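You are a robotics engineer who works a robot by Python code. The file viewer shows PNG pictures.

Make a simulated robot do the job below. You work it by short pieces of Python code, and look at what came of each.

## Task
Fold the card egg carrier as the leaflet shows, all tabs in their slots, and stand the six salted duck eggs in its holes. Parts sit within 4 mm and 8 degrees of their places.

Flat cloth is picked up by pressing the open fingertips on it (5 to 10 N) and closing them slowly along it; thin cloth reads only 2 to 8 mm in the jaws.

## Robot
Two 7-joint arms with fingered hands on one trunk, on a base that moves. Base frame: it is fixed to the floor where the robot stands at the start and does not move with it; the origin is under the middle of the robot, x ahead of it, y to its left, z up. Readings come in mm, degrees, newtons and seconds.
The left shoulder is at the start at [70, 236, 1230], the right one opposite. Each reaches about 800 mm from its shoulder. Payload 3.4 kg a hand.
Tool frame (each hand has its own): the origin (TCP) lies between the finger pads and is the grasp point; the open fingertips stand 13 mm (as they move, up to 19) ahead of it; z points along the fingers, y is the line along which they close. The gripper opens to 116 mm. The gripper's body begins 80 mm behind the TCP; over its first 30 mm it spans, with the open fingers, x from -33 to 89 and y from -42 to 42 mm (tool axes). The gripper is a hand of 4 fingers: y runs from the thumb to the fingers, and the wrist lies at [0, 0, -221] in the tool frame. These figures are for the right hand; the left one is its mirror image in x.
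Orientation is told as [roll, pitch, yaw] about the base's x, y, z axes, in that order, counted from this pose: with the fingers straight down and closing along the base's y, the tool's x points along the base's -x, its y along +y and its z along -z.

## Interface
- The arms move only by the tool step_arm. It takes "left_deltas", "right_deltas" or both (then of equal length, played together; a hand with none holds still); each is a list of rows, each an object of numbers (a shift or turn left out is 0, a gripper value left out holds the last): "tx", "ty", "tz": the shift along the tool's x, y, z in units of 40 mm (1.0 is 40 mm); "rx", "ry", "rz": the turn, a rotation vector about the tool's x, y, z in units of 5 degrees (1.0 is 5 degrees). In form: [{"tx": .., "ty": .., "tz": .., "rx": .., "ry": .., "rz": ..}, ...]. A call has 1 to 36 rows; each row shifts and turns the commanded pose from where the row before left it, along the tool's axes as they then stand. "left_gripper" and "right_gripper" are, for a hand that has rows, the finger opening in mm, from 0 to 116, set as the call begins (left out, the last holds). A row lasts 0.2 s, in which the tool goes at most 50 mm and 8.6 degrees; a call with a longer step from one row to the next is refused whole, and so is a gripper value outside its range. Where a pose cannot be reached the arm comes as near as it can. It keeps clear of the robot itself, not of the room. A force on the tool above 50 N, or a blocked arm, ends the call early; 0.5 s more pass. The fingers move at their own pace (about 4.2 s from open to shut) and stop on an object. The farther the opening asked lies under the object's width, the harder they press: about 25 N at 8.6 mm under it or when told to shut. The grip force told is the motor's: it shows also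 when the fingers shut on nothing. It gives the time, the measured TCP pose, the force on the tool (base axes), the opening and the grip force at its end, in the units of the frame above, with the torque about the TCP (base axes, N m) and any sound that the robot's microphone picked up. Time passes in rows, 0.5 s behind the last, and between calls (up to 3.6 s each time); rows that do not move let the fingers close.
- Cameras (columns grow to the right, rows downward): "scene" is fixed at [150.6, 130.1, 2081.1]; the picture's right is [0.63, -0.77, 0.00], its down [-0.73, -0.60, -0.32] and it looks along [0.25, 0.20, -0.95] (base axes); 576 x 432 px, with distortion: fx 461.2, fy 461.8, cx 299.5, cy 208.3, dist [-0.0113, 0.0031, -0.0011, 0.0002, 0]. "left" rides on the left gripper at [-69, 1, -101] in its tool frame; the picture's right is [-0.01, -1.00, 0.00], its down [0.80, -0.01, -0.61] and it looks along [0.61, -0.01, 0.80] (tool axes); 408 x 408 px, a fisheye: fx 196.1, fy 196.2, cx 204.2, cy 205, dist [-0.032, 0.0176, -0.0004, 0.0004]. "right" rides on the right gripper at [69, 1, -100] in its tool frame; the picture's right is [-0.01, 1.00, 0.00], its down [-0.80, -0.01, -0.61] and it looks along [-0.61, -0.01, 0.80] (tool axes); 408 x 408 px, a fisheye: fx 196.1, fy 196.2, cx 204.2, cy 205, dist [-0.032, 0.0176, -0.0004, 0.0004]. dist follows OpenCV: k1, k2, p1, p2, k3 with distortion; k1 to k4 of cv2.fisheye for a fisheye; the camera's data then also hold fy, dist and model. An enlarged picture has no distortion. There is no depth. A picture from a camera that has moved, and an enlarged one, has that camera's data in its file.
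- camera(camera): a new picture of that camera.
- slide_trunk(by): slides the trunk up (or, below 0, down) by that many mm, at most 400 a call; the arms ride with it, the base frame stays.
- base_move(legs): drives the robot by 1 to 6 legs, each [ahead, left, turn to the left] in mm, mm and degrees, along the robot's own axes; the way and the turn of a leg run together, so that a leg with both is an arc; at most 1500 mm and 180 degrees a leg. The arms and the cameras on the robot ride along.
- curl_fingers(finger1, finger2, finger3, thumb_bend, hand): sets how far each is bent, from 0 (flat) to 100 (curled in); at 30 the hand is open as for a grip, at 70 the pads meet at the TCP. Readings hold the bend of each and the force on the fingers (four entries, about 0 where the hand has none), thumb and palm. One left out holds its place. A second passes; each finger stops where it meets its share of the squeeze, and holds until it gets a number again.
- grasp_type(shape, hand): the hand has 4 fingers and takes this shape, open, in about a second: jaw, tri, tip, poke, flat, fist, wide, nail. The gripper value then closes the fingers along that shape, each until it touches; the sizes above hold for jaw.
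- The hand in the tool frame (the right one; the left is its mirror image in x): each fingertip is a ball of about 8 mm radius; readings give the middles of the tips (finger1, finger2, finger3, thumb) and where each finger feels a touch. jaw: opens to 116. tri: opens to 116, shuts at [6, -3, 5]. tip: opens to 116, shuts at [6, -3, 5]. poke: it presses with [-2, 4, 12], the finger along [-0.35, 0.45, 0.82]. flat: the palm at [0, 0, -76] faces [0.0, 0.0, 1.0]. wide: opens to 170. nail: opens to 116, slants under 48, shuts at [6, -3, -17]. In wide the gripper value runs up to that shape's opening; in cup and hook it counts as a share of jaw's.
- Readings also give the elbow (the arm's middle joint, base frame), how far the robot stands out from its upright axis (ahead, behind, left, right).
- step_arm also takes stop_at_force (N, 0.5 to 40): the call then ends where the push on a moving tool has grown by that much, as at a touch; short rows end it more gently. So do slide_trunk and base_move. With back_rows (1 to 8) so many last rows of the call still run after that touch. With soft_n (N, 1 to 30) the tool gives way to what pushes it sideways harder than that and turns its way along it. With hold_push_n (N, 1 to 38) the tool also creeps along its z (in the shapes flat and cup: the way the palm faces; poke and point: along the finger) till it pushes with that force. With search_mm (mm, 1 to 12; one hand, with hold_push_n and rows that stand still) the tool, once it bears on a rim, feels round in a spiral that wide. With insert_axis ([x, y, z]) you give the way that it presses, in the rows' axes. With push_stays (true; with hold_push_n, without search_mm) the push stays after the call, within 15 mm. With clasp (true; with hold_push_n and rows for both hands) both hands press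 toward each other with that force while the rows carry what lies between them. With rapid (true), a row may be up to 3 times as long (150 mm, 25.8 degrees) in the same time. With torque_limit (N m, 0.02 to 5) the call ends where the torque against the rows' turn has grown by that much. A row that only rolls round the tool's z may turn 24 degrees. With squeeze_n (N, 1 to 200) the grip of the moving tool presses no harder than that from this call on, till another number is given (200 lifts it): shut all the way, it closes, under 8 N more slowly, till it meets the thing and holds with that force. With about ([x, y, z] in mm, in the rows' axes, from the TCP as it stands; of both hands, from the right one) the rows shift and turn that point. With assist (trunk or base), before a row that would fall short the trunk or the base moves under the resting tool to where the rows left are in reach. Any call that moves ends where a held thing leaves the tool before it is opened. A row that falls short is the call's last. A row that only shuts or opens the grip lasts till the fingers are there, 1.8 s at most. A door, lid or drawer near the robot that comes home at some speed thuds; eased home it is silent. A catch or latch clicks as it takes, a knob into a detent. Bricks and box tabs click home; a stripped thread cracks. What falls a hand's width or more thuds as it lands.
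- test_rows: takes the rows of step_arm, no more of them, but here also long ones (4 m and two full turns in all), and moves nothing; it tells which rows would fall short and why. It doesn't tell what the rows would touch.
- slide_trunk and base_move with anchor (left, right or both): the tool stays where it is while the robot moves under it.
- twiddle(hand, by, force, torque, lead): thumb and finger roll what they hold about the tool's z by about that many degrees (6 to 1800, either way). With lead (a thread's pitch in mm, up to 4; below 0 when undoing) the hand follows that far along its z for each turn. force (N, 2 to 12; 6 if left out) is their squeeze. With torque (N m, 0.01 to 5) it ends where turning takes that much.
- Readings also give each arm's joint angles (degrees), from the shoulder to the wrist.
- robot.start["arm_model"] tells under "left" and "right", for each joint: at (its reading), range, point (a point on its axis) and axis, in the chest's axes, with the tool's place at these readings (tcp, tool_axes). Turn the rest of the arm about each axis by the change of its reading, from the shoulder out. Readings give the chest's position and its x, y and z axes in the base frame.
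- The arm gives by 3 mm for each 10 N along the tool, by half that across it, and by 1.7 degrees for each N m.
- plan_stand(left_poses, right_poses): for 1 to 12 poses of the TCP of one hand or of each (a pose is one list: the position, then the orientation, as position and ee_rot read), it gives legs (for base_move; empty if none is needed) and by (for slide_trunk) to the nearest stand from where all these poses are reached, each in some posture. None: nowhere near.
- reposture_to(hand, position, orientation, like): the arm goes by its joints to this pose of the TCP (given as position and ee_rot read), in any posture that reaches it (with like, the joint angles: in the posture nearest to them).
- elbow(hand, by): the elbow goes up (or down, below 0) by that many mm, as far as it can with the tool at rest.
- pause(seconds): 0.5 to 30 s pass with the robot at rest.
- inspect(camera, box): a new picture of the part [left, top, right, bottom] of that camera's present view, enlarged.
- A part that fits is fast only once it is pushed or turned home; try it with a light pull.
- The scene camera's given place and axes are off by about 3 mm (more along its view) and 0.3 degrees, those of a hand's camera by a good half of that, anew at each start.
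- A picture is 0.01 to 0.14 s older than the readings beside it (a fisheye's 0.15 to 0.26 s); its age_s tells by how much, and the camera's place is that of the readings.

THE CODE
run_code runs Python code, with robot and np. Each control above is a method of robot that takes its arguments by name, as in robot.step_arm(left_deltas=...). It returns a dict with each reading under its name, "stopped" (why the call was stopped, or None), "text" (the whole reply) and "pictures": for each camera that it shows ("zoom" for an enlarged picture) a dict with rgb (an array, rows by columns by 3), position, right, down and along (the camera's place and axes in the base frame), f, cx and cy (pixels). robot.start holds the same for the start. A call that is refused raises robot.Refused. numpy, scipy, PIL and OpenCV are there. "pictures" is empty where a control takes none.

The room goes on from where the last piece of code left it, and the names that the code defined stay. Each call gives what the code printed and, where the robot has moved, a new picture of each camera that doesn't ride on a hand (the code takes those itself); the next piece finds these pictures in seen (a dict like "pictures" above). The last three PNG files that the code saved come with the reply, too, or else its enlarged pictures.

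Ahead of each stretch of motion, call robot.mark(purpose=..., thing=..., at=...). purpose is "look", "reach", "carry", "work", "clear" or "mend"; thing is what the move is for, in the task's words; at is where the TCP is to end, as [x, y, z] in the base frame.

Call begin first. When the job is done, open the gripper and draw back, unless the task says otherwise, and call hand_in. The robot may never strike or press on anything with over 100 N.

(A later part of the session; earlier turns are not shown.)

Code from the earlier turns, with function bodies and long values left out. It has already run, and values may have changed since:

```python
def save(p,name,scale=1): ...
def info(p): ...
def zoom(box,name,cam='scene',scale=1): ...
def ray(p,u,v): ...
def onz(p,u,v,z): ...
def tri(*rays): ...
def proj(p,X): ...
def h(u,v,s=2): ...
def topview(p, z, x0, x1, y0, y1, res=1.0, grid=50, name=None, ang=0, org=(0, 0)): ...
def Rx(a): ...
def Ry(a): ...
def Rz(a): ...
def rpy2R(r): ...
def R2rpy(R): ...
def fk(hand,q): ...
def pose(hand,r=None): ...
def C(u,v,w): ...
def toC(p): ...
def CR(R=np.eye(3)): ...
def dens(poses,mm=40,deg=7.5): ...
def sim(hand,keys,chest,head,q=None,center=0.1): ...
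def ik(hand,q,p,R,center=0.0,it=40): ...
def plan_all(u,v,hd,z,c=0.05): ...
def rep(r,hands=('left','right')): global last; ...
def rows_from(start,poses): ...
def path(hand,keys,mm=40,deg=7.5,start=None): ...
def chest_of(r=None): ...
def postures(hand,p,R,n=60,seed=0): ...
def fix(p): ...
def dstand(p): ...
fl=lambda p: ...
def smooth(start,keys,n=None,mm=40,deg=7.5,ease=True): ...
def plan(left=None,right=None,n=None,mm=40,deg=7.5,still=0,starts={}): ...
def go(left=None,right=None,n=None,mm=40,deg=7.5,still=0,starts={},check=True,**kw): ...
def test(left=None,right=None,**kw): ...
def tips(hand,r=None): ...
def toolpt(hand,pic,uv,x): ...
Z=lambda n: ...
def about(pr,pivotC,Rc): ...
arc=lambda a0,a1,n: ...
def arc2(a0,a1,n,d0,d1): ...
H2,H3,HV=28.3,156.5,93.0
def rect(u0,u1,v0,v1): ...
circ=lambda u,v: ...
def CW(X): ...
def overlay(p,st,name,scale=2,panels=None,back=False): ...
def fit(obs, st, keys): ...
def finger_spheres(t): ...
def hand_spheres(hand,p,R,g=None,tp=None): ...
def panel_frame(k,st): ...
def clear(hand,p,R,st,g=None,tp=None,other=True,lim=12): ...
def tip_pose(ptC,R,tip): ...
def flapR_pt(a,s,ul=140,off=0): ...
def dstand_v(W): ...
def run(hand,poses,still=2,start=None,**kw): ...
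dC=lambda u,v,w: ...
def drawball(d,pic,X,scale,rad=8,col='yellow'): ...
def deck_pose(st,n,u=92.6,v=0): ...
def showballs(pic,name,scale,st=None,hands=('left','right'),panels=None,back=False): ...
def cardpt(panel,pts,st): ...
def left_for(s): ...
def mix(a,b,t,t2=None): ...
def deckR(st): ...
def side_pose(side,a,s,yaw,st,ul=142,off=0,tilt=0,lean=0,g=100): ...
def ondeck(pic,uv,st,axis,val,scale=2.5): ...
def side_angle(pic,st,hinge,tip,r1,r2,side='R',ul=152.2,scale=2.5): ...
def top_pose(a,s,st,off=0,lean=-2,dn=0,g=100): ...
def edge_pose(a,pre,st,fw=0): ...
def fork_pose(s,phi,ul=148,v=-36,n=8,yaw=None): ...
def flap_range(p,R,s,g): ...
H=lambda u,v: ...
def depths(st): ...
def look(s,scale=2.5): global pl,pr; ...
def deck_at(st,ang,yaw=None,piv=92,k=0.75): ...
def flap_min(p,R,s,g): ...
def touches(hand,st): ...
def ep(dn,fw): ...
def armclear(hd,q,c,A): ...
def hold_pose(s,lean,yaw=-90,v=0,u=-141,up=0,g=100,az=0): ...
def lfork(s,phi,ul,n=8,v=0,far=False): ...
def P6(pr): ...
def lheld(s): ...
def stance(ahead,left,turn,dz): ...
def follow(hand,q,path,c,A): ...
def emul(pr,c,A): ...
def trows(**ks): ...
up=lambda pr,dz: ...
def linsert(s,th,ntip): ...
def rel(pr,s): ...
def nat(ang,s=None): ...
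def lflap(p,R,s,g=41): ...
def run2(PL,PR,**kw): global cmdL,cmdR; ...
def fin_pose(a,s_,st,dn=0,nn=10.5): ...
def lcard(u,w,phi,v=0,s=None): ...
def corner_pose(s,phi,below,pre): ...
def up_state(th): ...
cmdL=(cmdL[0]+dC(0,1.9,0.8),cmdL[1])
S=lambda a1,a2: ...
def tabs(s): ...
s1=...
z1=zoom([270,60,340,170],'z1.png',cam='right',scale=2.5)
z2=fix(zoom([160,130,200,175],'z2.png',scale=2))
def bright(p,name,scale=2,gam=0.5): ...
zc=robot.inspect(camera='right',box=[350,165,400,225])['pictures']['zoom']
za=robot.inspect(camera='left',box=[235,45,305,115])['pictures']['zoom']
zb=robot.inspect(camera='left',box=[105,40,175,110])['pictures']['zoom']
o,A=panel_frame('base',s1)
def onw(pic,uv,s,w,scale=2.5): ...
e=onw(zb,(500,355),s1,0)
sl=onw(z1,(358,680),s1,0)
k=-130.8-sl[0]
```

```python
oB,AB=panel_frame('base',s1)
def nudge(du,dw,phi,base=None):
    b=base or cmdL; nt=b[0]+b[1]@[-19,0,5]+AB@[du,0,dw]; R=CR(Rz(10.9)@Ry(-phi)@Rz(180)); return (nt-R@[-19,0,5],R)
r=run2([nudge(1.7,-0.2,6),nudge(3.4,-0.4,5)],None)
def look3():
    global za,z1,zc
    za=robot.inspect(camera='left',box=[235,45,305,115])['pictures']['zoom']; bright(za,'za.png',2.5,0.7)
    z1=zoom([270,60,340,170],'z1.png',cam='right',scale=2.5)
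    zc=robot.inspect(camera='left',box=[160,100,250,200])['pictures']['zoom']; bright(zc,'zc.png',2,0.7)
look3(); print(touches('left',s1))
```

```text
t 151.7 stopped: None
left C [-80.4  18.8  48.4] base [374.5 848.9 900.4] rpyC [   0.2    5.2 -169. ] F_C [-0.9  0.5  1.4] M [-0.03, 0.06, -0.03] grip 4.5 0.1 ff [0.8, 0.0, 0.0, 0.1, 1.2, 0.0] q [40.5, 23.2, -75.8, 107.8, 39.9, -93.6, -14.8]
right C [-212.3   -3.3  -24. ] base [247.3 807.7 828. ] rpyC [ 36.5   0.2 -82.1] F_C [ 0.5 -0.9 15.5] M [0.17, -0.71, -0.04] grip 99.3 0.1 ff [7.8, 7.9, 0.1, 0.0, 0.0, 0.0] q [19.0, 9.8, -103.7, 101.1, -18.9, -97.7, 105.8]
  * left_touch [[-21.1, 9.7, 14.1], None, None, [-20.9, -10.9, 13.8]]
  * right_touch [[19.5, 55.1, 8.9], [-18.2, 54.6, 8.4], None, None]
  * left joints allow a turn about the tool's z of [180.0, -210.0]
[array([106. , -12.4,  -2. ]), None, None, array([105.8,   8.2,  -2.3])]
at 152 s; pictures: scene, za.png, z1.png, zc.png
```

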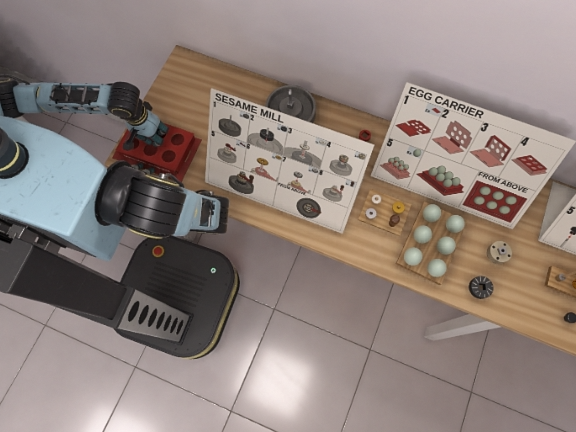

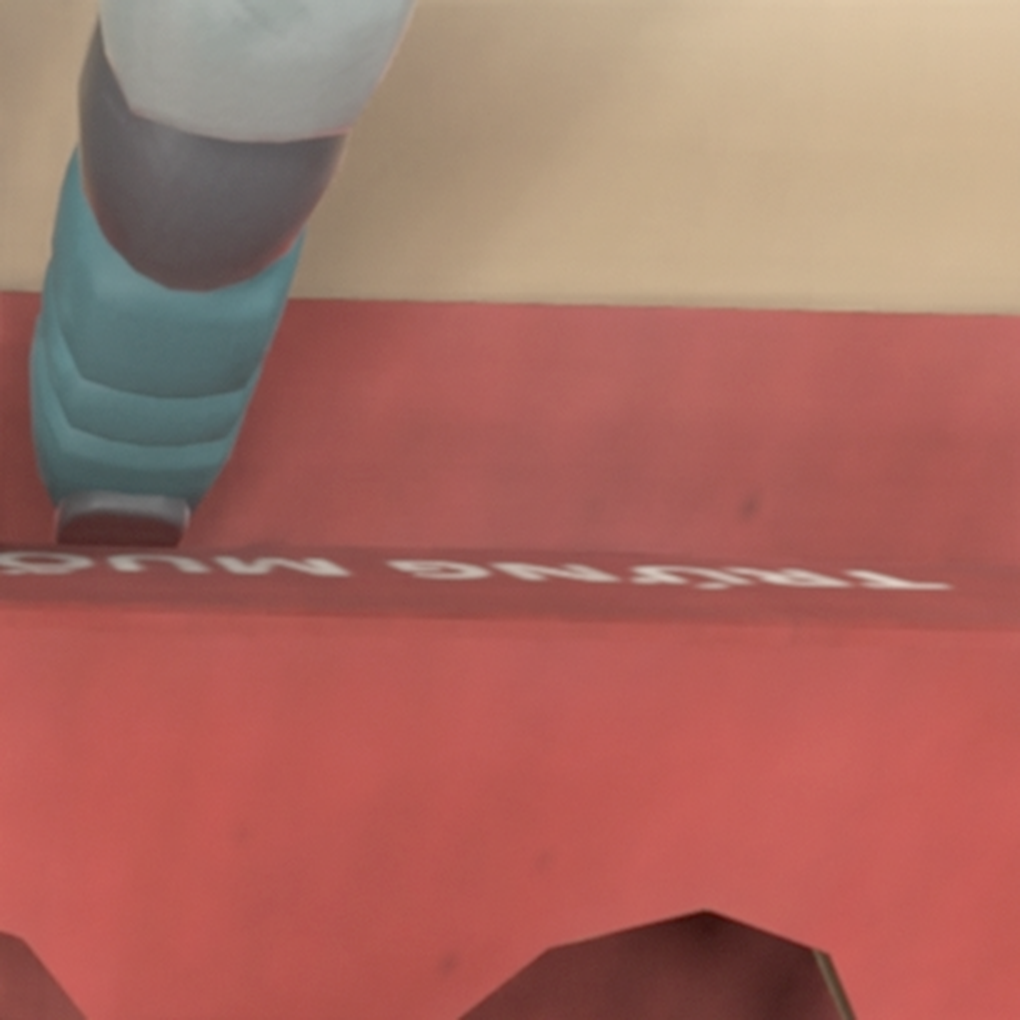

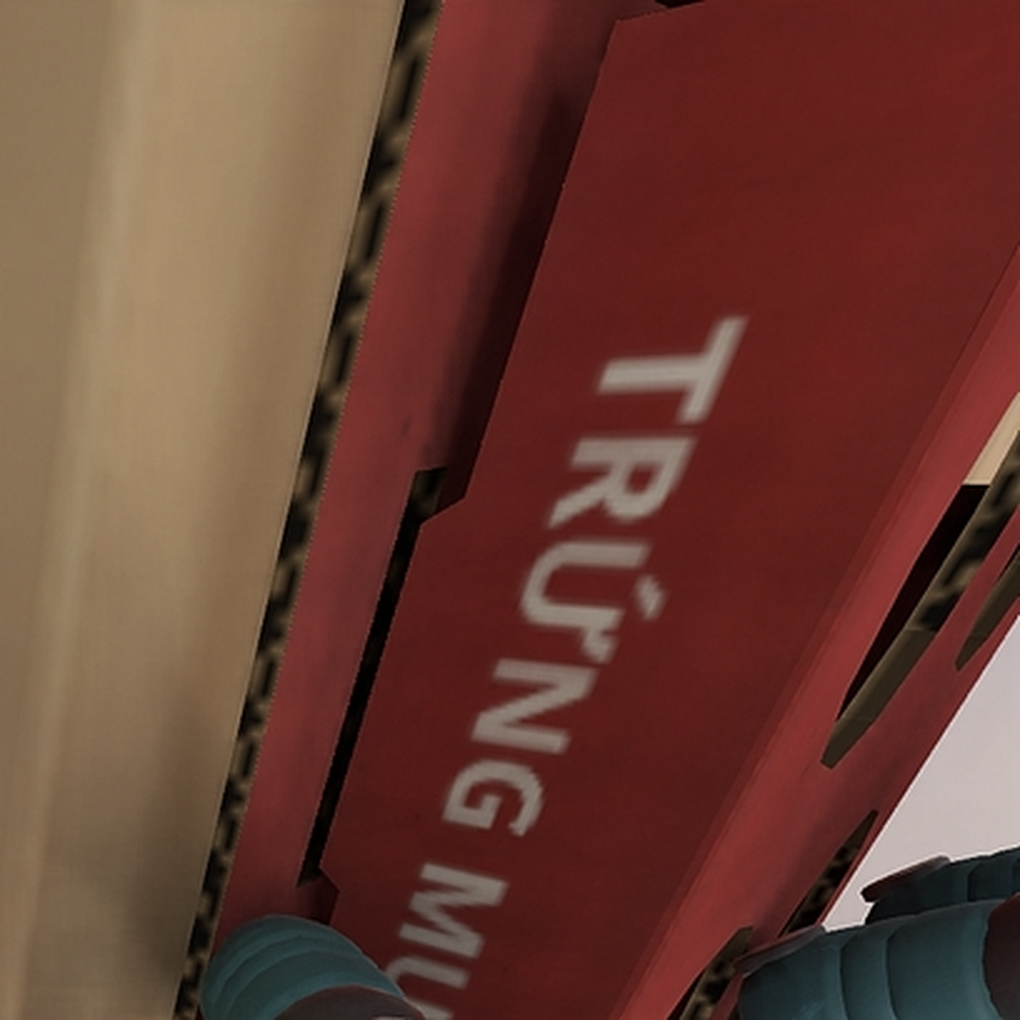

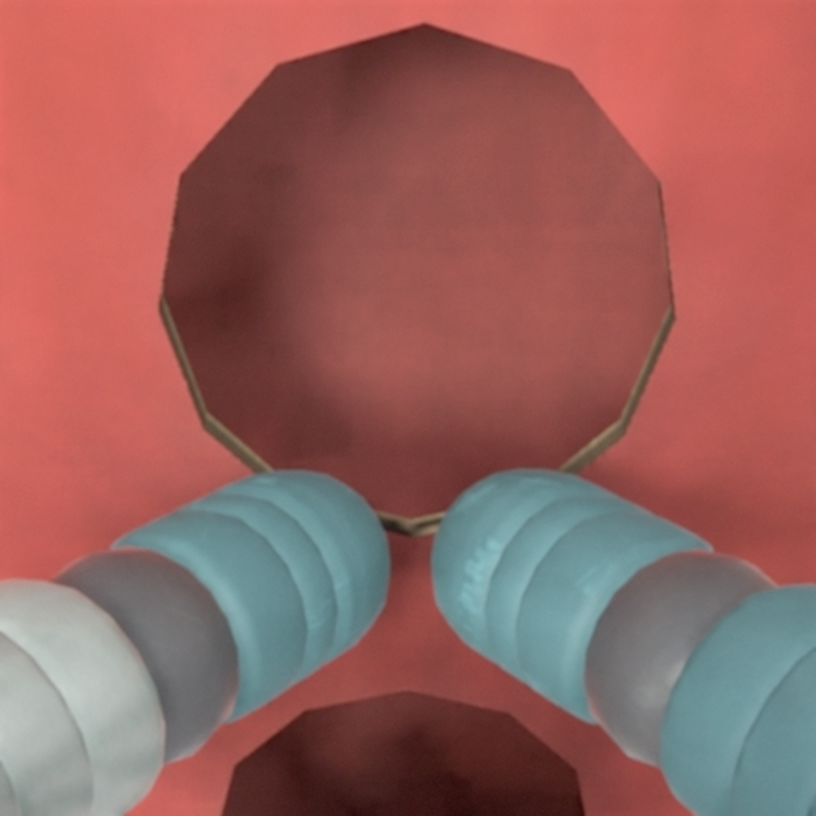

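```python
r=run2([nudge(4.5,0,-2),nudge(8.5,0.2,-7.6),nudge(11.3,0.2,-7.6)],None)
def look3():
    global za,z1,zc
    za=robot.inspect(camera='left',box=[235,45,305,115])['pictures']['zoom']; bright(za,'za.png',2.5,0.7)
    z1=zoom([270,60,340,170],'z1.png',cam='right',scale=2.5)
    zc=fix(zoom([150,122,200,175],'zc.png',scale=2))
look3(); print(touches('left',s1))
```

```text
t 152.9 stopped: None
left C [-68.7  20.3  44.9] base [385.8 852.1 896.9] rpyC [   0.1   -7.5 -169. ] F_C [-1.2  0.4  0.9] M [0.03, 0.01, 0.03] grip 1.6 0.2 ff [0.0, 0.0, 0.0, 0.1, 1.8, 0.0] q [42.8, 18.6, -71.0, 94.7, 52.9, -96.1, -23.4]
right C [-212.4   -3.3  -24. ] base [247.2 807.7 828. ] rpyC [ 36.5   0.2 -82.1] F_C [-0.1 -0.8 15.2] M [0.22, -0.77, 0.01] grip 99.3 0.1 ff [9.0, 7.9, 0.0, 0.0, 0.0, 0.0] q [19.0, 9.8, -103.7, 101.1, -18.9, -97.7, 105.9]
  * left_touch [None, None, None, [-13.2, -11.0, 13.9]]
  * right_touch [[18.9, 55.5, 8.7], [-18.9, 55.4, 9.4], None, None]
  * left joints allow a turn about the tool's z of [160.0, -230.0]
  * heard click, click
[None, None, None, array([89.5,  7.6, -3.2])]
at 153 s; pictures: scene, za.png, z1.png, zc.png
```

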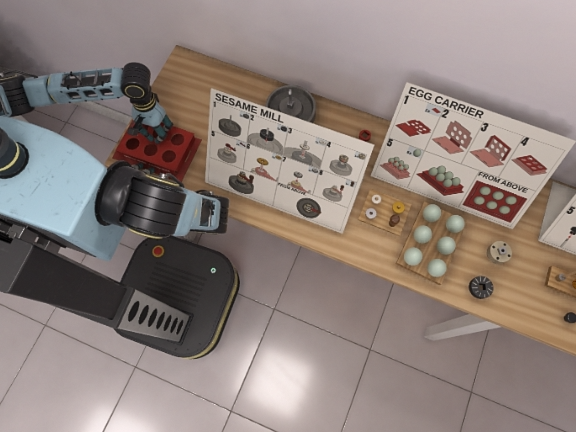

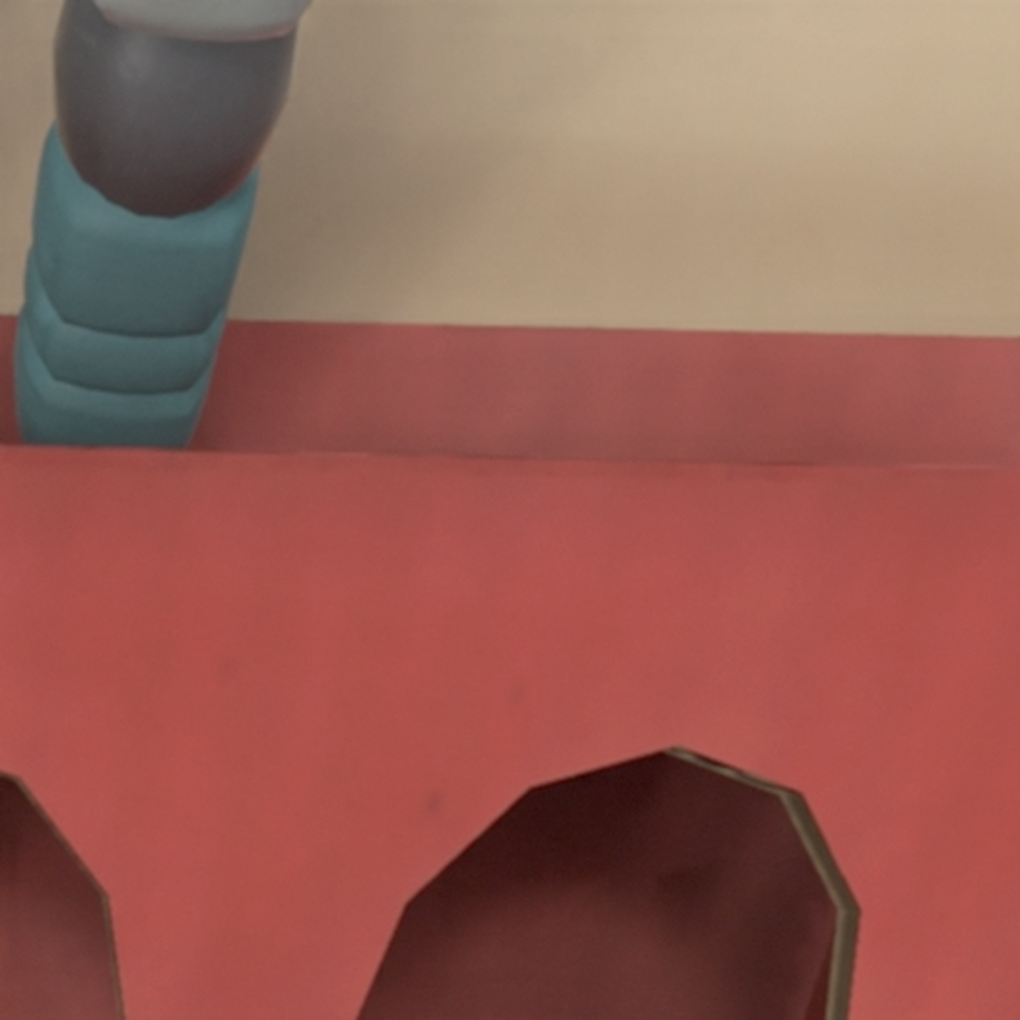

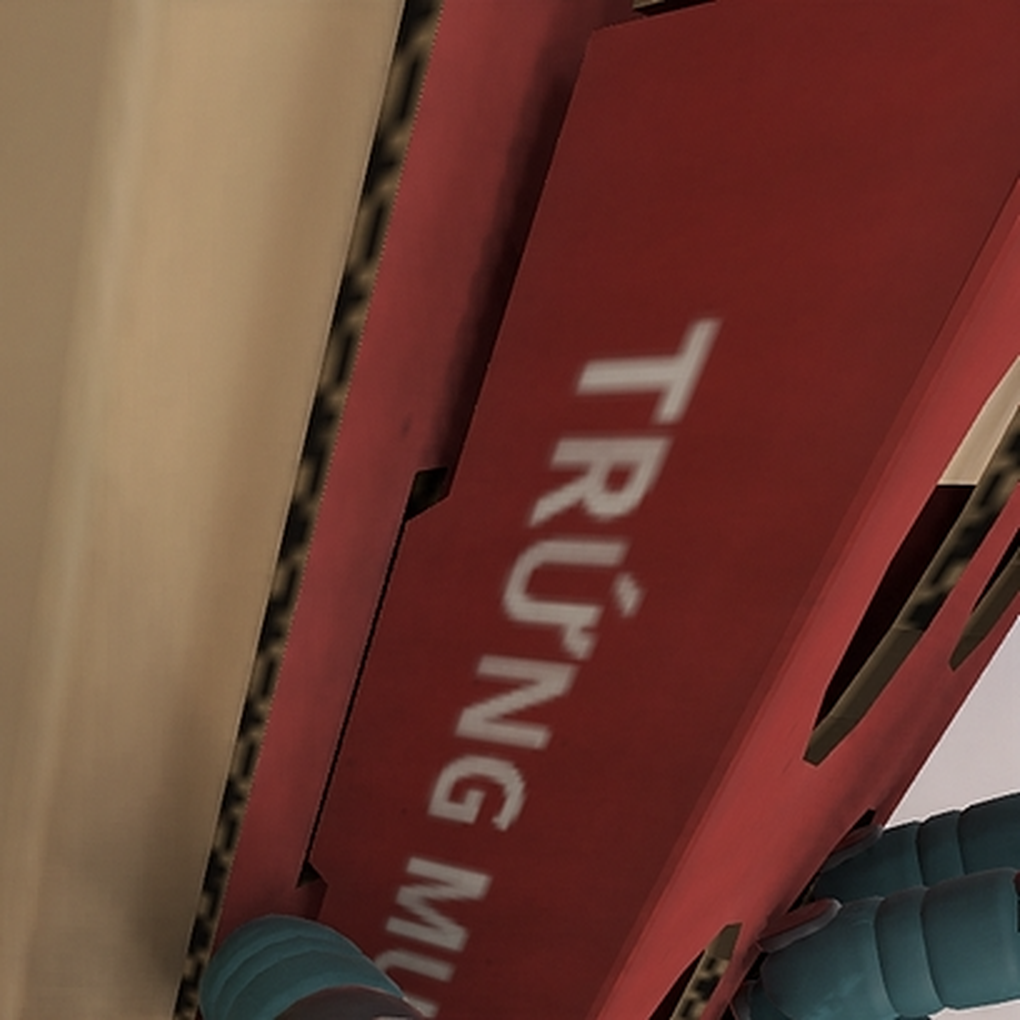

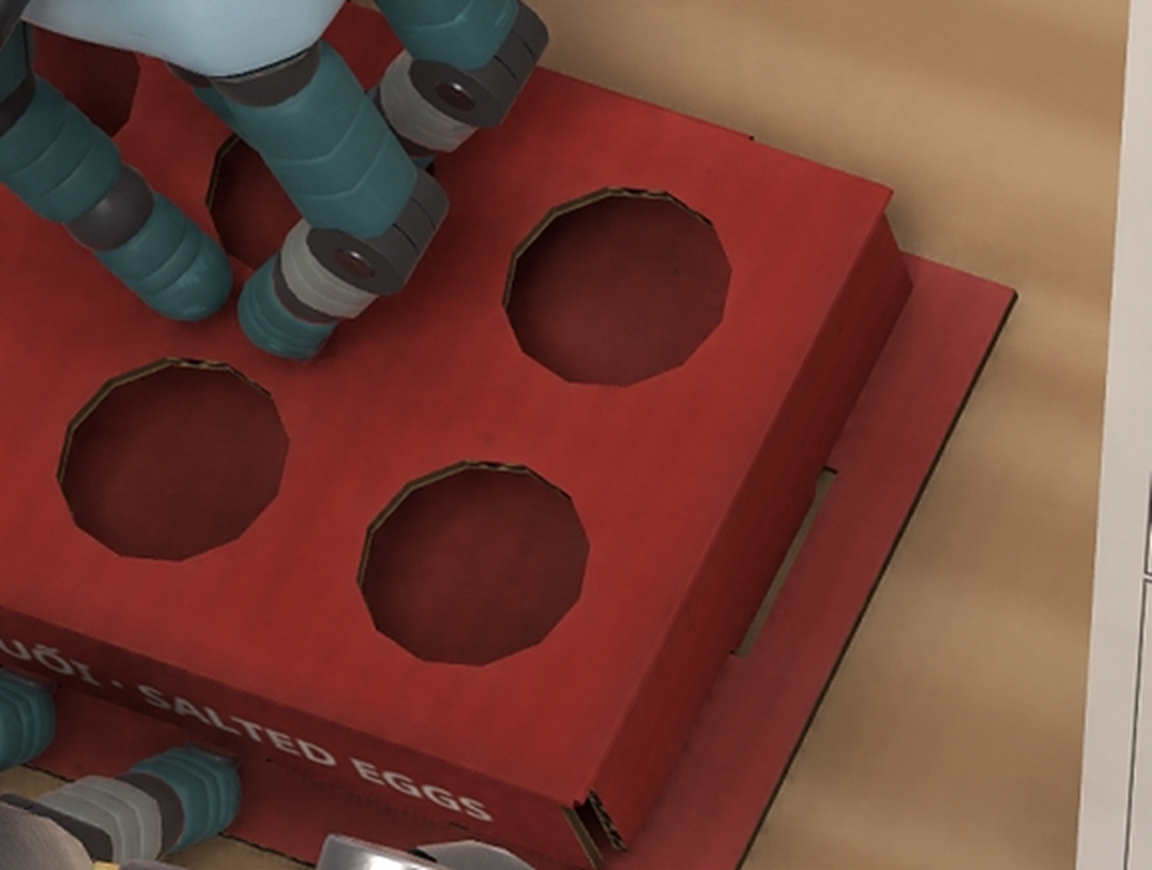

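```python
oA=[(z2,h(999,190),'base',(0,-111,0)),(z2,h(851,74),'deck',(29,-93,-2.8)),(z2,h(661,163),'deck',(63.9+9.85,-57.4-17.06,-2.8))]
def cmp(pic,pts):
    out={k:onw(pic,uv,s1,w,2) for k,(uv,w) in pts.items()}; b=out['base']-[0,-111,0]
    return {k:np.round(v-b,2)[:2] for k,v in out.items()}
a=cmp(z2,{'base':((999,190),0),'rear':((851,74),28.3),'holeA':((661,163),29),'holeB':((493,487),30),'slot':((789,399),0),'Rfront':((534,846),3)})
b=cmp(zc,{'base':((1016,292),0),'rear':((892,191),28.3),'holeA':((732,269),29),'holeB':((590,545),30),'slot':((837,470),0),'Rfront':((628,850),3)})
for k in a: print(k,a[k],b[k],b[k]-a[k])
o,A=panel_frame('base',s1); print((zc['position']-o)@A)
z3=fix(zoom([140,155,185,185],'z3.png',scale=2)); bright(z3,'z3.png',2,0.7)
z4=zoom([280,130,315,165],'z4.png',cam='right',scale=2); bright(z4,'z4.png',2,0.7)
z5=zoom([255,205,310,275],'z5.png',cam='right',scale=2); bright(z5,'z5.png',2,0.7)
```

```text
base [   0. -111.] [   0. -111.] [0. 0.]
rear [ -1.3 -93.4] [ -0.7 -93.5] [ 0.6 -0.1]
holeA [-24.9 -73. ] [-24.7 -73.5] [ 0.2 -0.5]
holeB [-82.7 -72.2] [-82.6 -72.8] [ 0.  -0.7]
slot [-43.4 -95.2] [-43.5 -95.1] [-0.1  0.1]
Rfront [-125.   -90.8] [-124.8  -92. ] [ 0.2 -1.2]
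[-509.2 -605.8 1228. ]
at 153 s; pictures: z3.png, z4.png, z5.png
```

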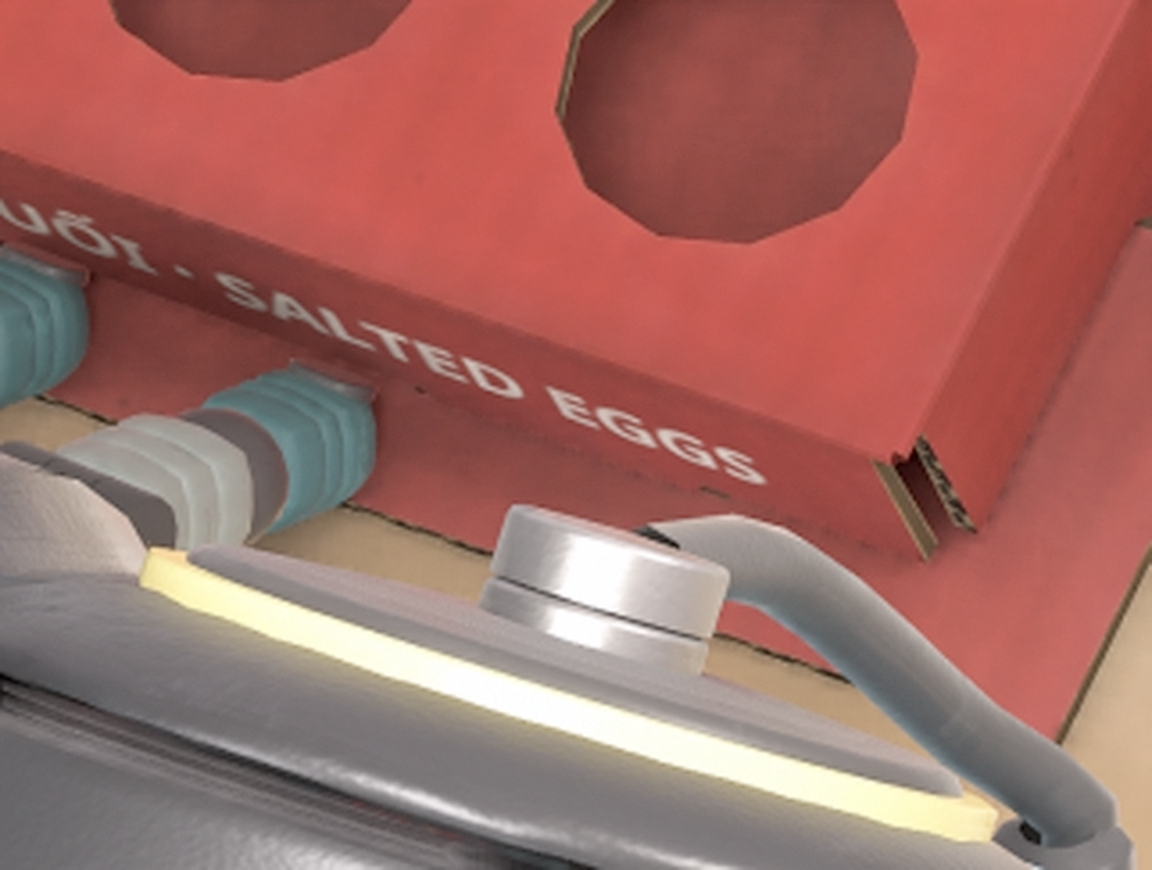

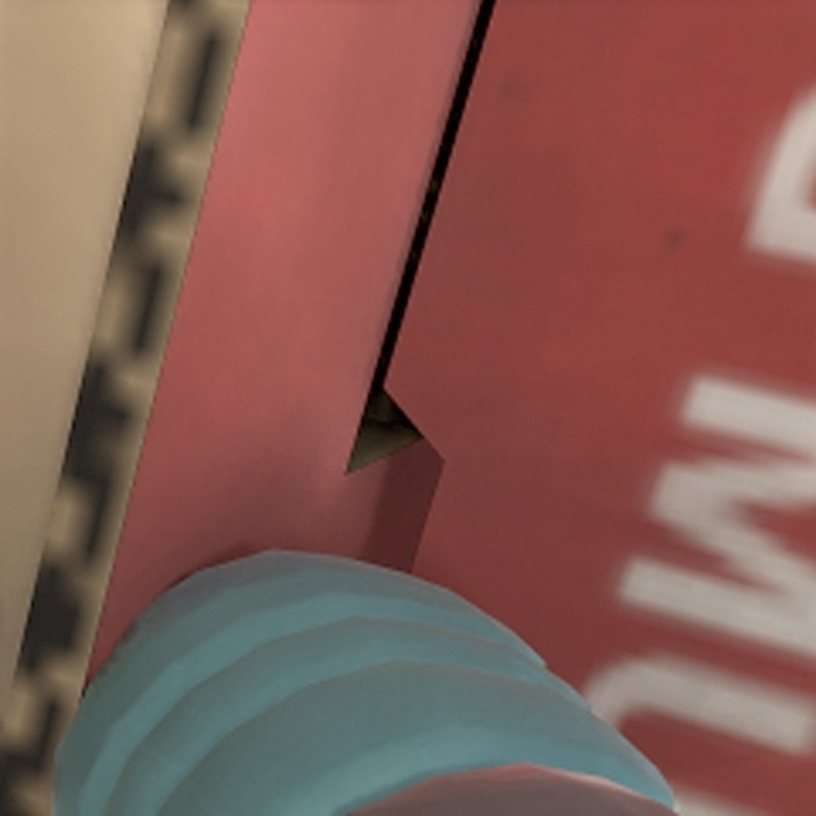

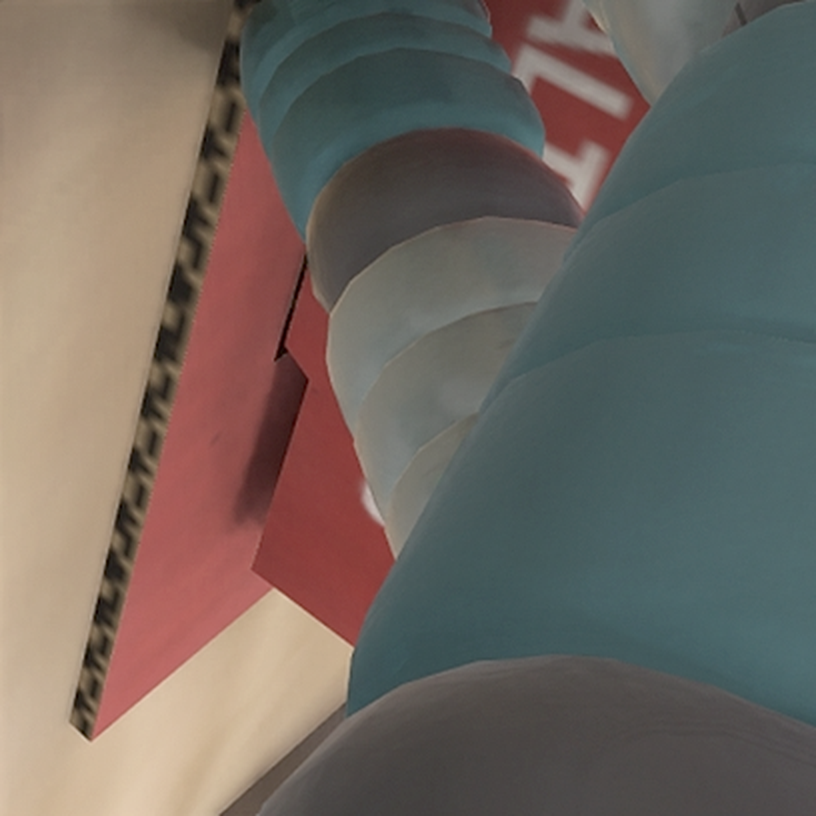

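```python
r=run2([nudge(1.3,0.1,-8),nudge(2.6,0.2,-8.5)],None)
z1=zoom([270,60,340,170],'z1.png',cam='right',scale=2.5)
z3=fix(zoom([140,155,185,185],'z3.png',scale=2)); bright(z3,'z3.png',2,0.7)
z4=zoom([280,130,315,165],'z4.png',cam='right',scale=2); bright(z4,'z4.png',2,0.7); print(touches('left',s1))
```

```text
t 153.9 stopped: None
left C [-67.1  21.5  45.3] base [387.3 853.5 897.3] rpyC [   0.2   -8.4 -169.1] F_C [-1.7 -1.2  2.9] M [-0.04, 0.01, -0.02] grip 4.7 0.0 ff [1.4, 1.1, 1.1, 0.0, 0.1, 0.0] q [43.0, 18.2, -70.7, 93.4, 53.6, -96.3, -24.1]
right C [-212.4   -3.4  -24. ] base [247.2 807.6 828. ] rpyC [ 36.5   0.2 -82.1] F_C [ 0.2 -0.6 15.4] M [0.16, -0.69, 0.02] grip 99.3 0.0 ff [8.0, 8.0, 0.1, 0.1, 0.1, 0.1] q [19.0, 9.8, -103.7, 101.1, -18.9, -97.7, 105.8]
  * left_touch [[-14.5, 11.0, 13.6], [22.6, 12.9, 10.2], [22.7, -15.2, 10.0], None]
  * right_touch [[19.0, 56.3, 8.6], [-18.6, 54.8, 8.7], None, None]
  * left joints allow a turn about the tool's z of [150.0, -220.0]
[array([ 89.1, -13.6,  -4.4]), array([ 51.9, -15.6,  -4.2]), array([51.7, 12.5, -4.3]), None]
at 154 s; pictures: scene, z1.png, z3.png, z4.png
```

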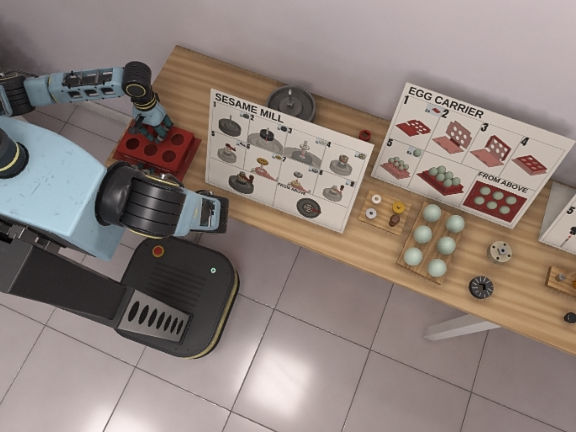

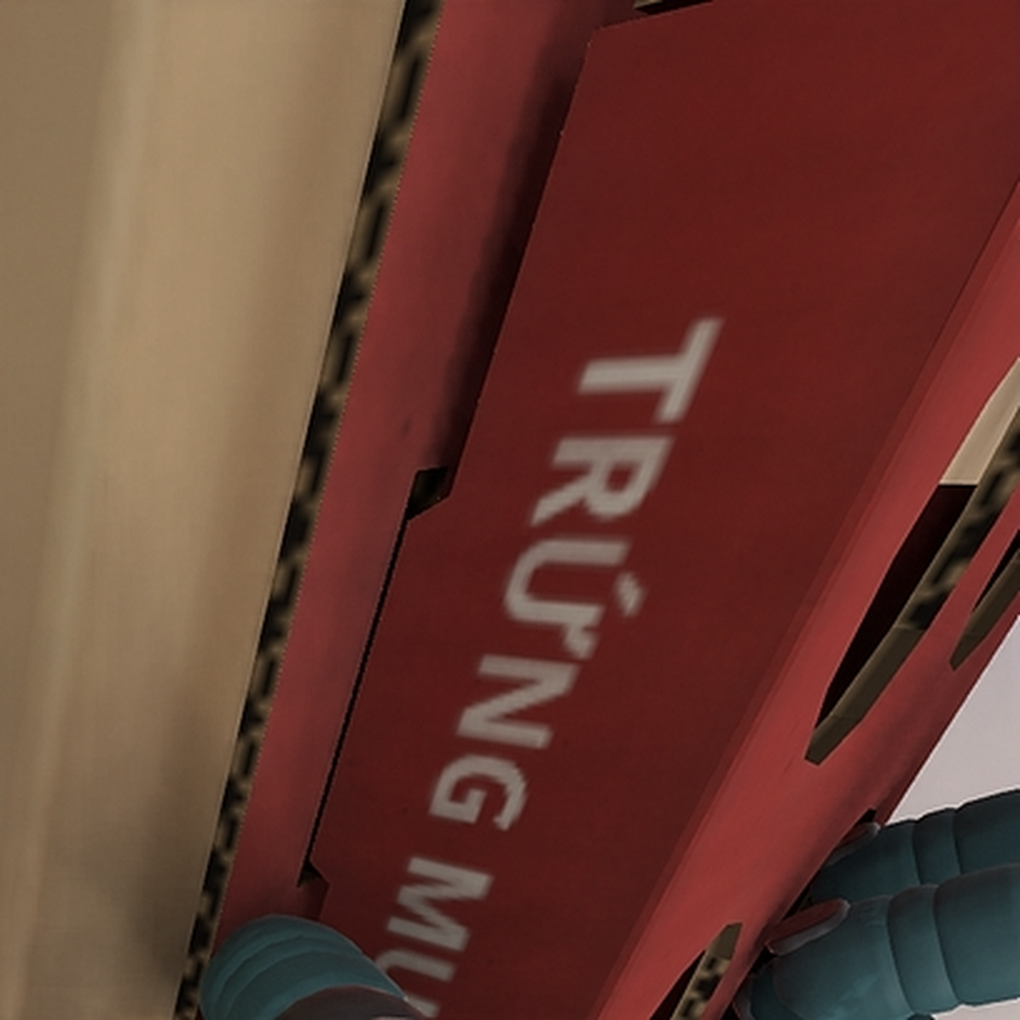

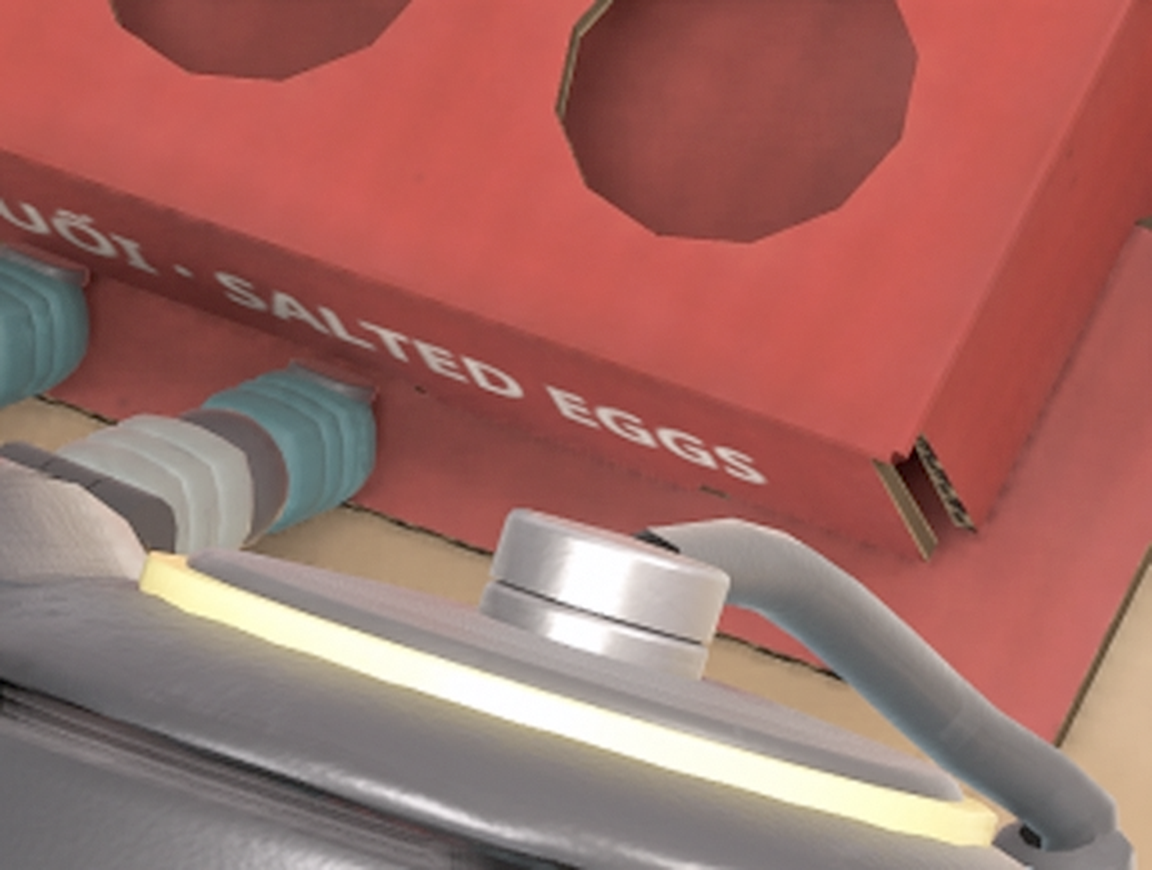

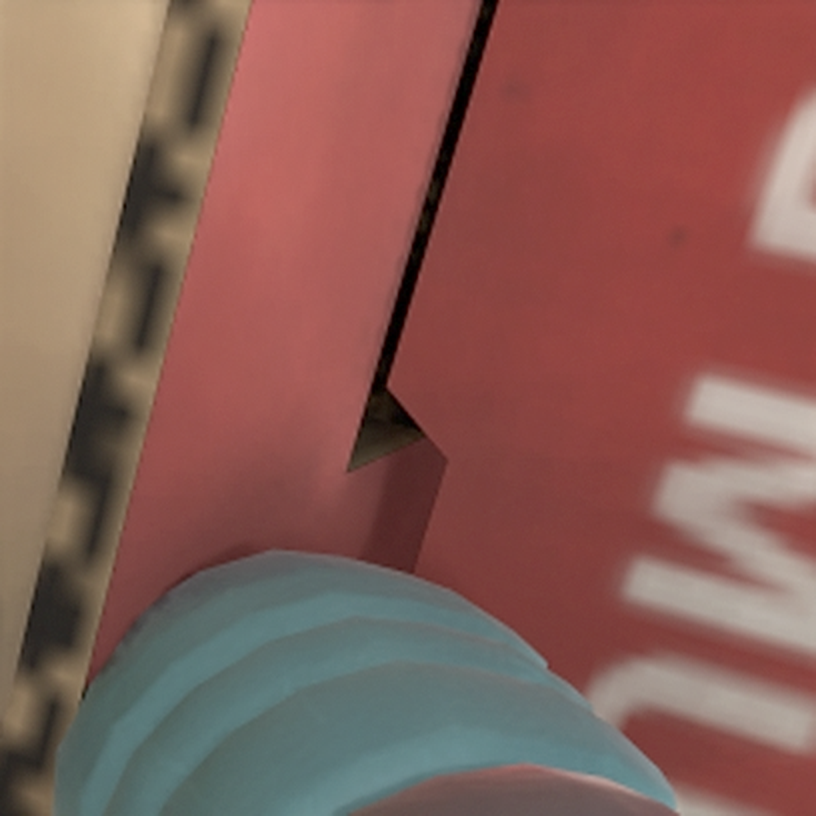

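```python
r=run2([nudge(1.2,-0.3,-8.5),nudge(1.8,-1.8,-7),nudge(2.0,-3.5,-5.5)],None)
z1=zoom([270,60,340,170],'z1.png',cam='right',scale=2.5)
z3=fix(zoom([140,155,185,185],'z3.png',scale=2)); bright(z3,'z3.png',2,0.7)
z4=zoom([280,130,315,165],'z4.png',cam='right',scale=2); bright(z4,'z4.png',2,0.7); print(touches('left',s1))
```

```text
t 155.1 stopped: None
left C [-66.5  21.6  44.9] base [387.8 853.7 896.9] rpyC [  -0.1   -5.8 -169.1] F_C [-4.6  0.5  8.3] M [0.03, 0.15, 0.0] grip 3.2 0.1 ff [0.8, 1.7, 0.7, 0.0, 6.1, 0.1] q [42.7, 18.9, -71.5, 95.4, 51.4, -95.4, -23.0]
right C [-212.6   -3.4  -24.1] base [247.  807.6 827.9] rpyC [ 36.5   0.2 -82.1] F_C [ 1.1 -0.5 13.9] M [0.18, -0.68, -0.01] grip 99.3 0.0 ff [7.1, 8.0, 0.0, 0.0, 0.0, 0.0] q [19.0, 9.8, -103.6, 101.0, -18.8, -97.6, 105.8]
  * left_touch [[-13.7, 10.1, 14.2], [22.6, 13.2, 9.4], [23.0, -14.5, 10.3], [-13.7, -10.4, 14.6]]
  * right_touch [[19.0, 55.0, 8.9], [-19.2, 54.9, 8.7], None, None]
  * left joints allow a turn about the tool's z of [160.0, -220.0]
[array([ 87.2, -12.6,  -2.6]), array([ 50.7, -15.8,  -5.5]), array([50.3, 11.9, -4.7]), array([87.2,  7.9, -2.3])]
at 155 s; pictures: scene, z1.png, z3.png, z4.png
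```

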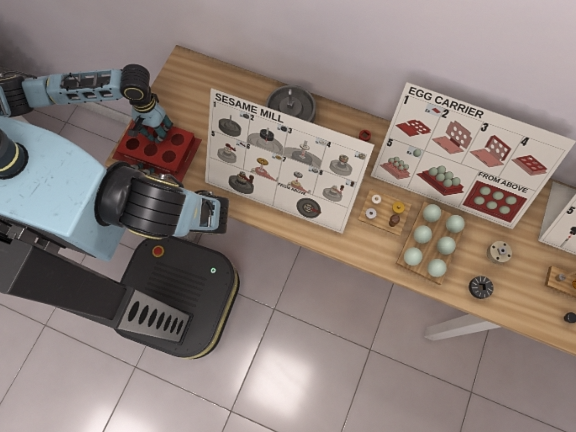

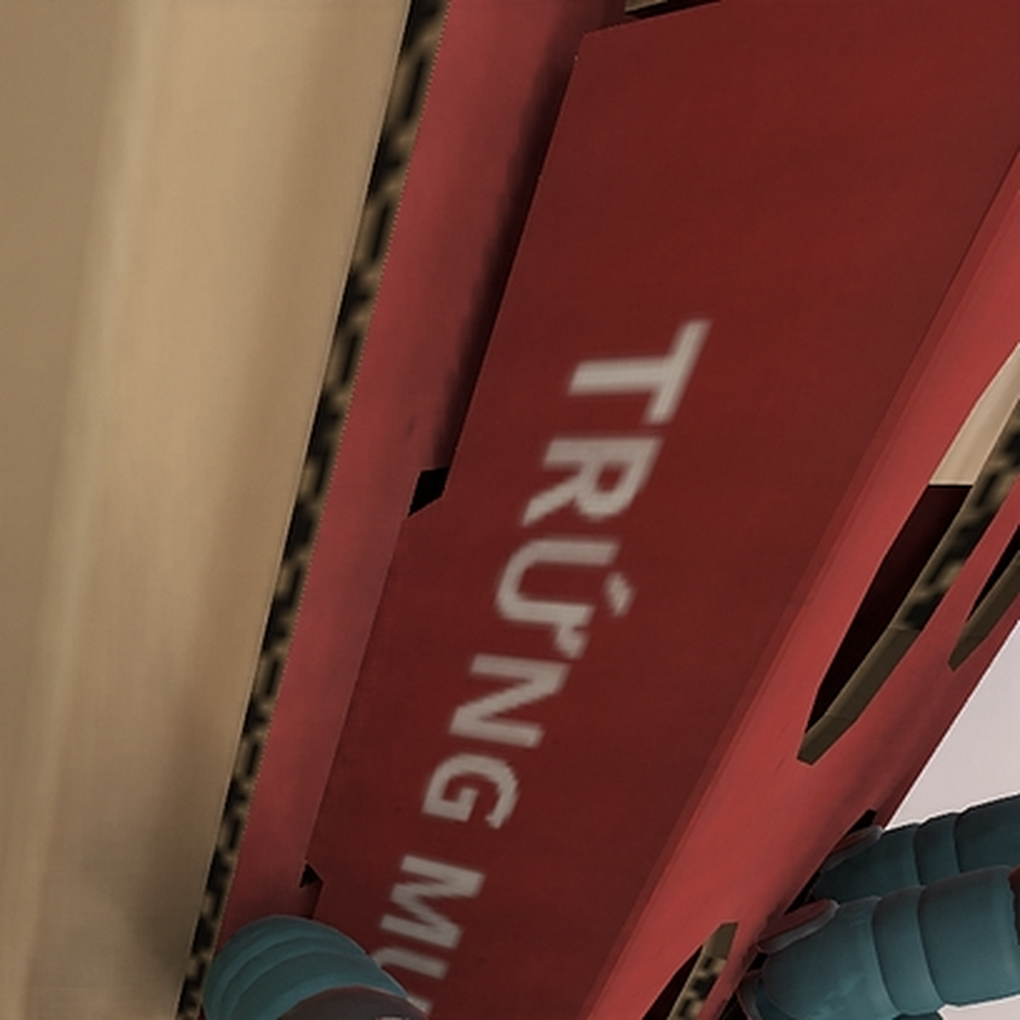

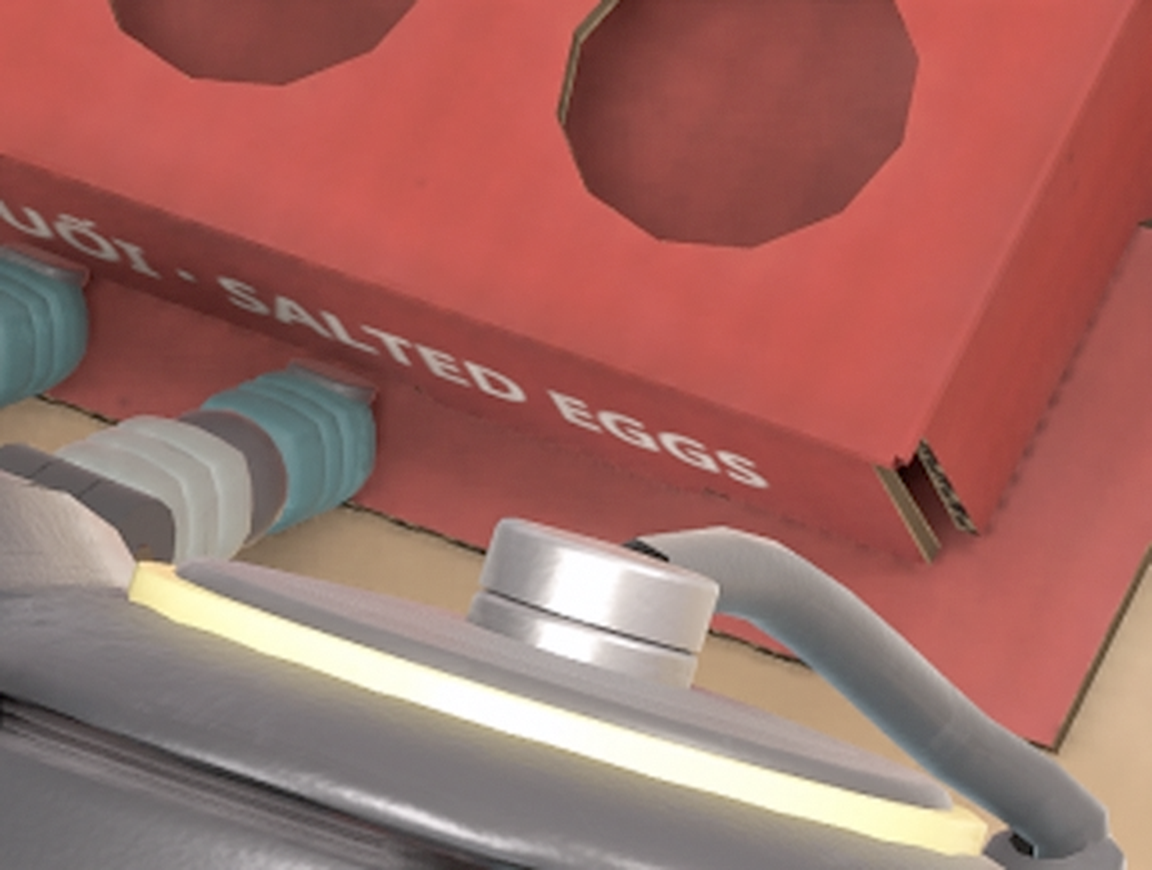

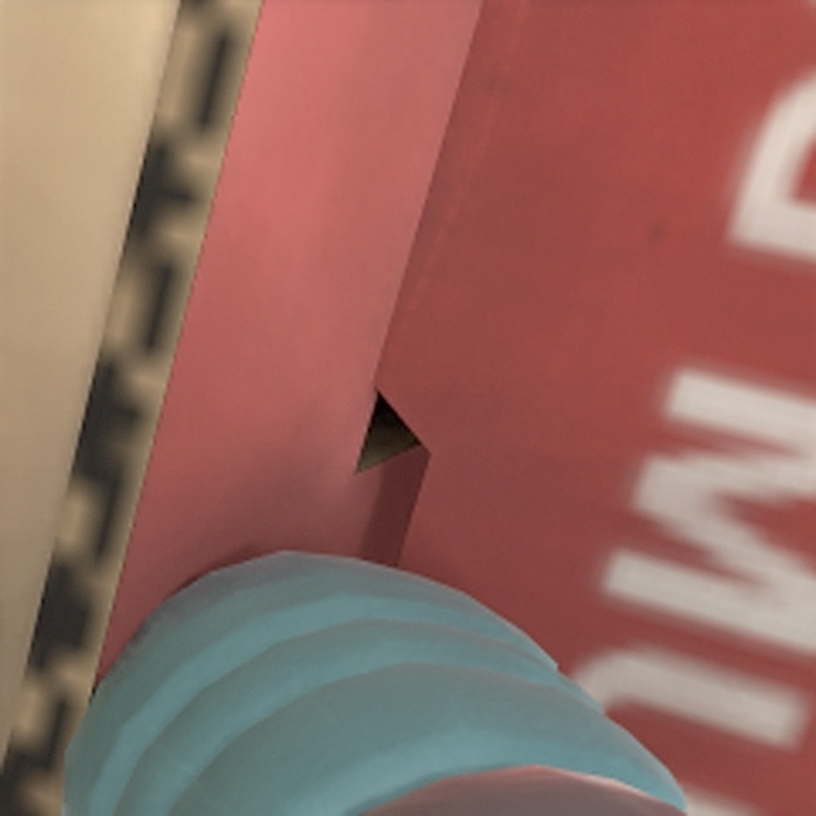

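```python
r=run2([nudge(0,-1.5,-4.8),nudge(0,-3.0,-4.2)],None)
z1=zoom([270,60,340,170],'z1.png',cam='right',scale=2.5)
z3=fix(zoom([140,155,185,185],'z3.png',scale=2)); bright(z3,'z3.png',2,0.7)
z4=zoom([280,130,315,165],'z4.png',cam='right',scale=2); bright(z4,'z4.png',2,0.7); print(touches('left',s1))
```

```text
t 156.1 stopped: None
left C [-66.6  21.6  45.1] base [387.7 853.7 897.1] rpyC [  -0.1   -4.4 -169. ] F_C [-7.   0.9 17.1] M [-0.06, 0.3, 0.02] grip 4.0 0.1 ff [5.1, 1.9, 0.5, 0.0, 10.9, 0.1] q [42.6, 19.2, -71.8, 96.2, 50.3, -95.0, -22.4]
right C [-212.1   -3.3  -24. ] base [247.4 807.8 828. ] rpyC [ 36.4   0.1 -82.3] F_C [ 2.3 -0.3 14.2] M [0.19, -0.62, 0.02] grip 99.4 0.1 ff [6.1, 7.9, 0.0, 0.1, 0.1, 0.0] q [19.0, 9.8, -103.5, 101.0, -18.7, -97.5, 105.8]
  * left_touch [[-14.5, 10.5, 13.4], [23.5, 13.2, 10.9], [23.3, -12.9, 11.4], [-13.5, -8.6, 12.6]]
  * right_touch [[19.1, 55.2, 9.1], [-18.2, 54.9, 9.0], None, None]
  * left joints allow a turn about the tool's z of [160.0, -220.0]
[array([ 87.7, -13. ,  -3.3]), array([ 49.7, -15.8,  -4.7]), array([49.9, 10.3, -4.3]), array([86.7,  6.1, -4.1])]
at 156 s; pictures: scene, z1.png, z3.png, z4.png
```

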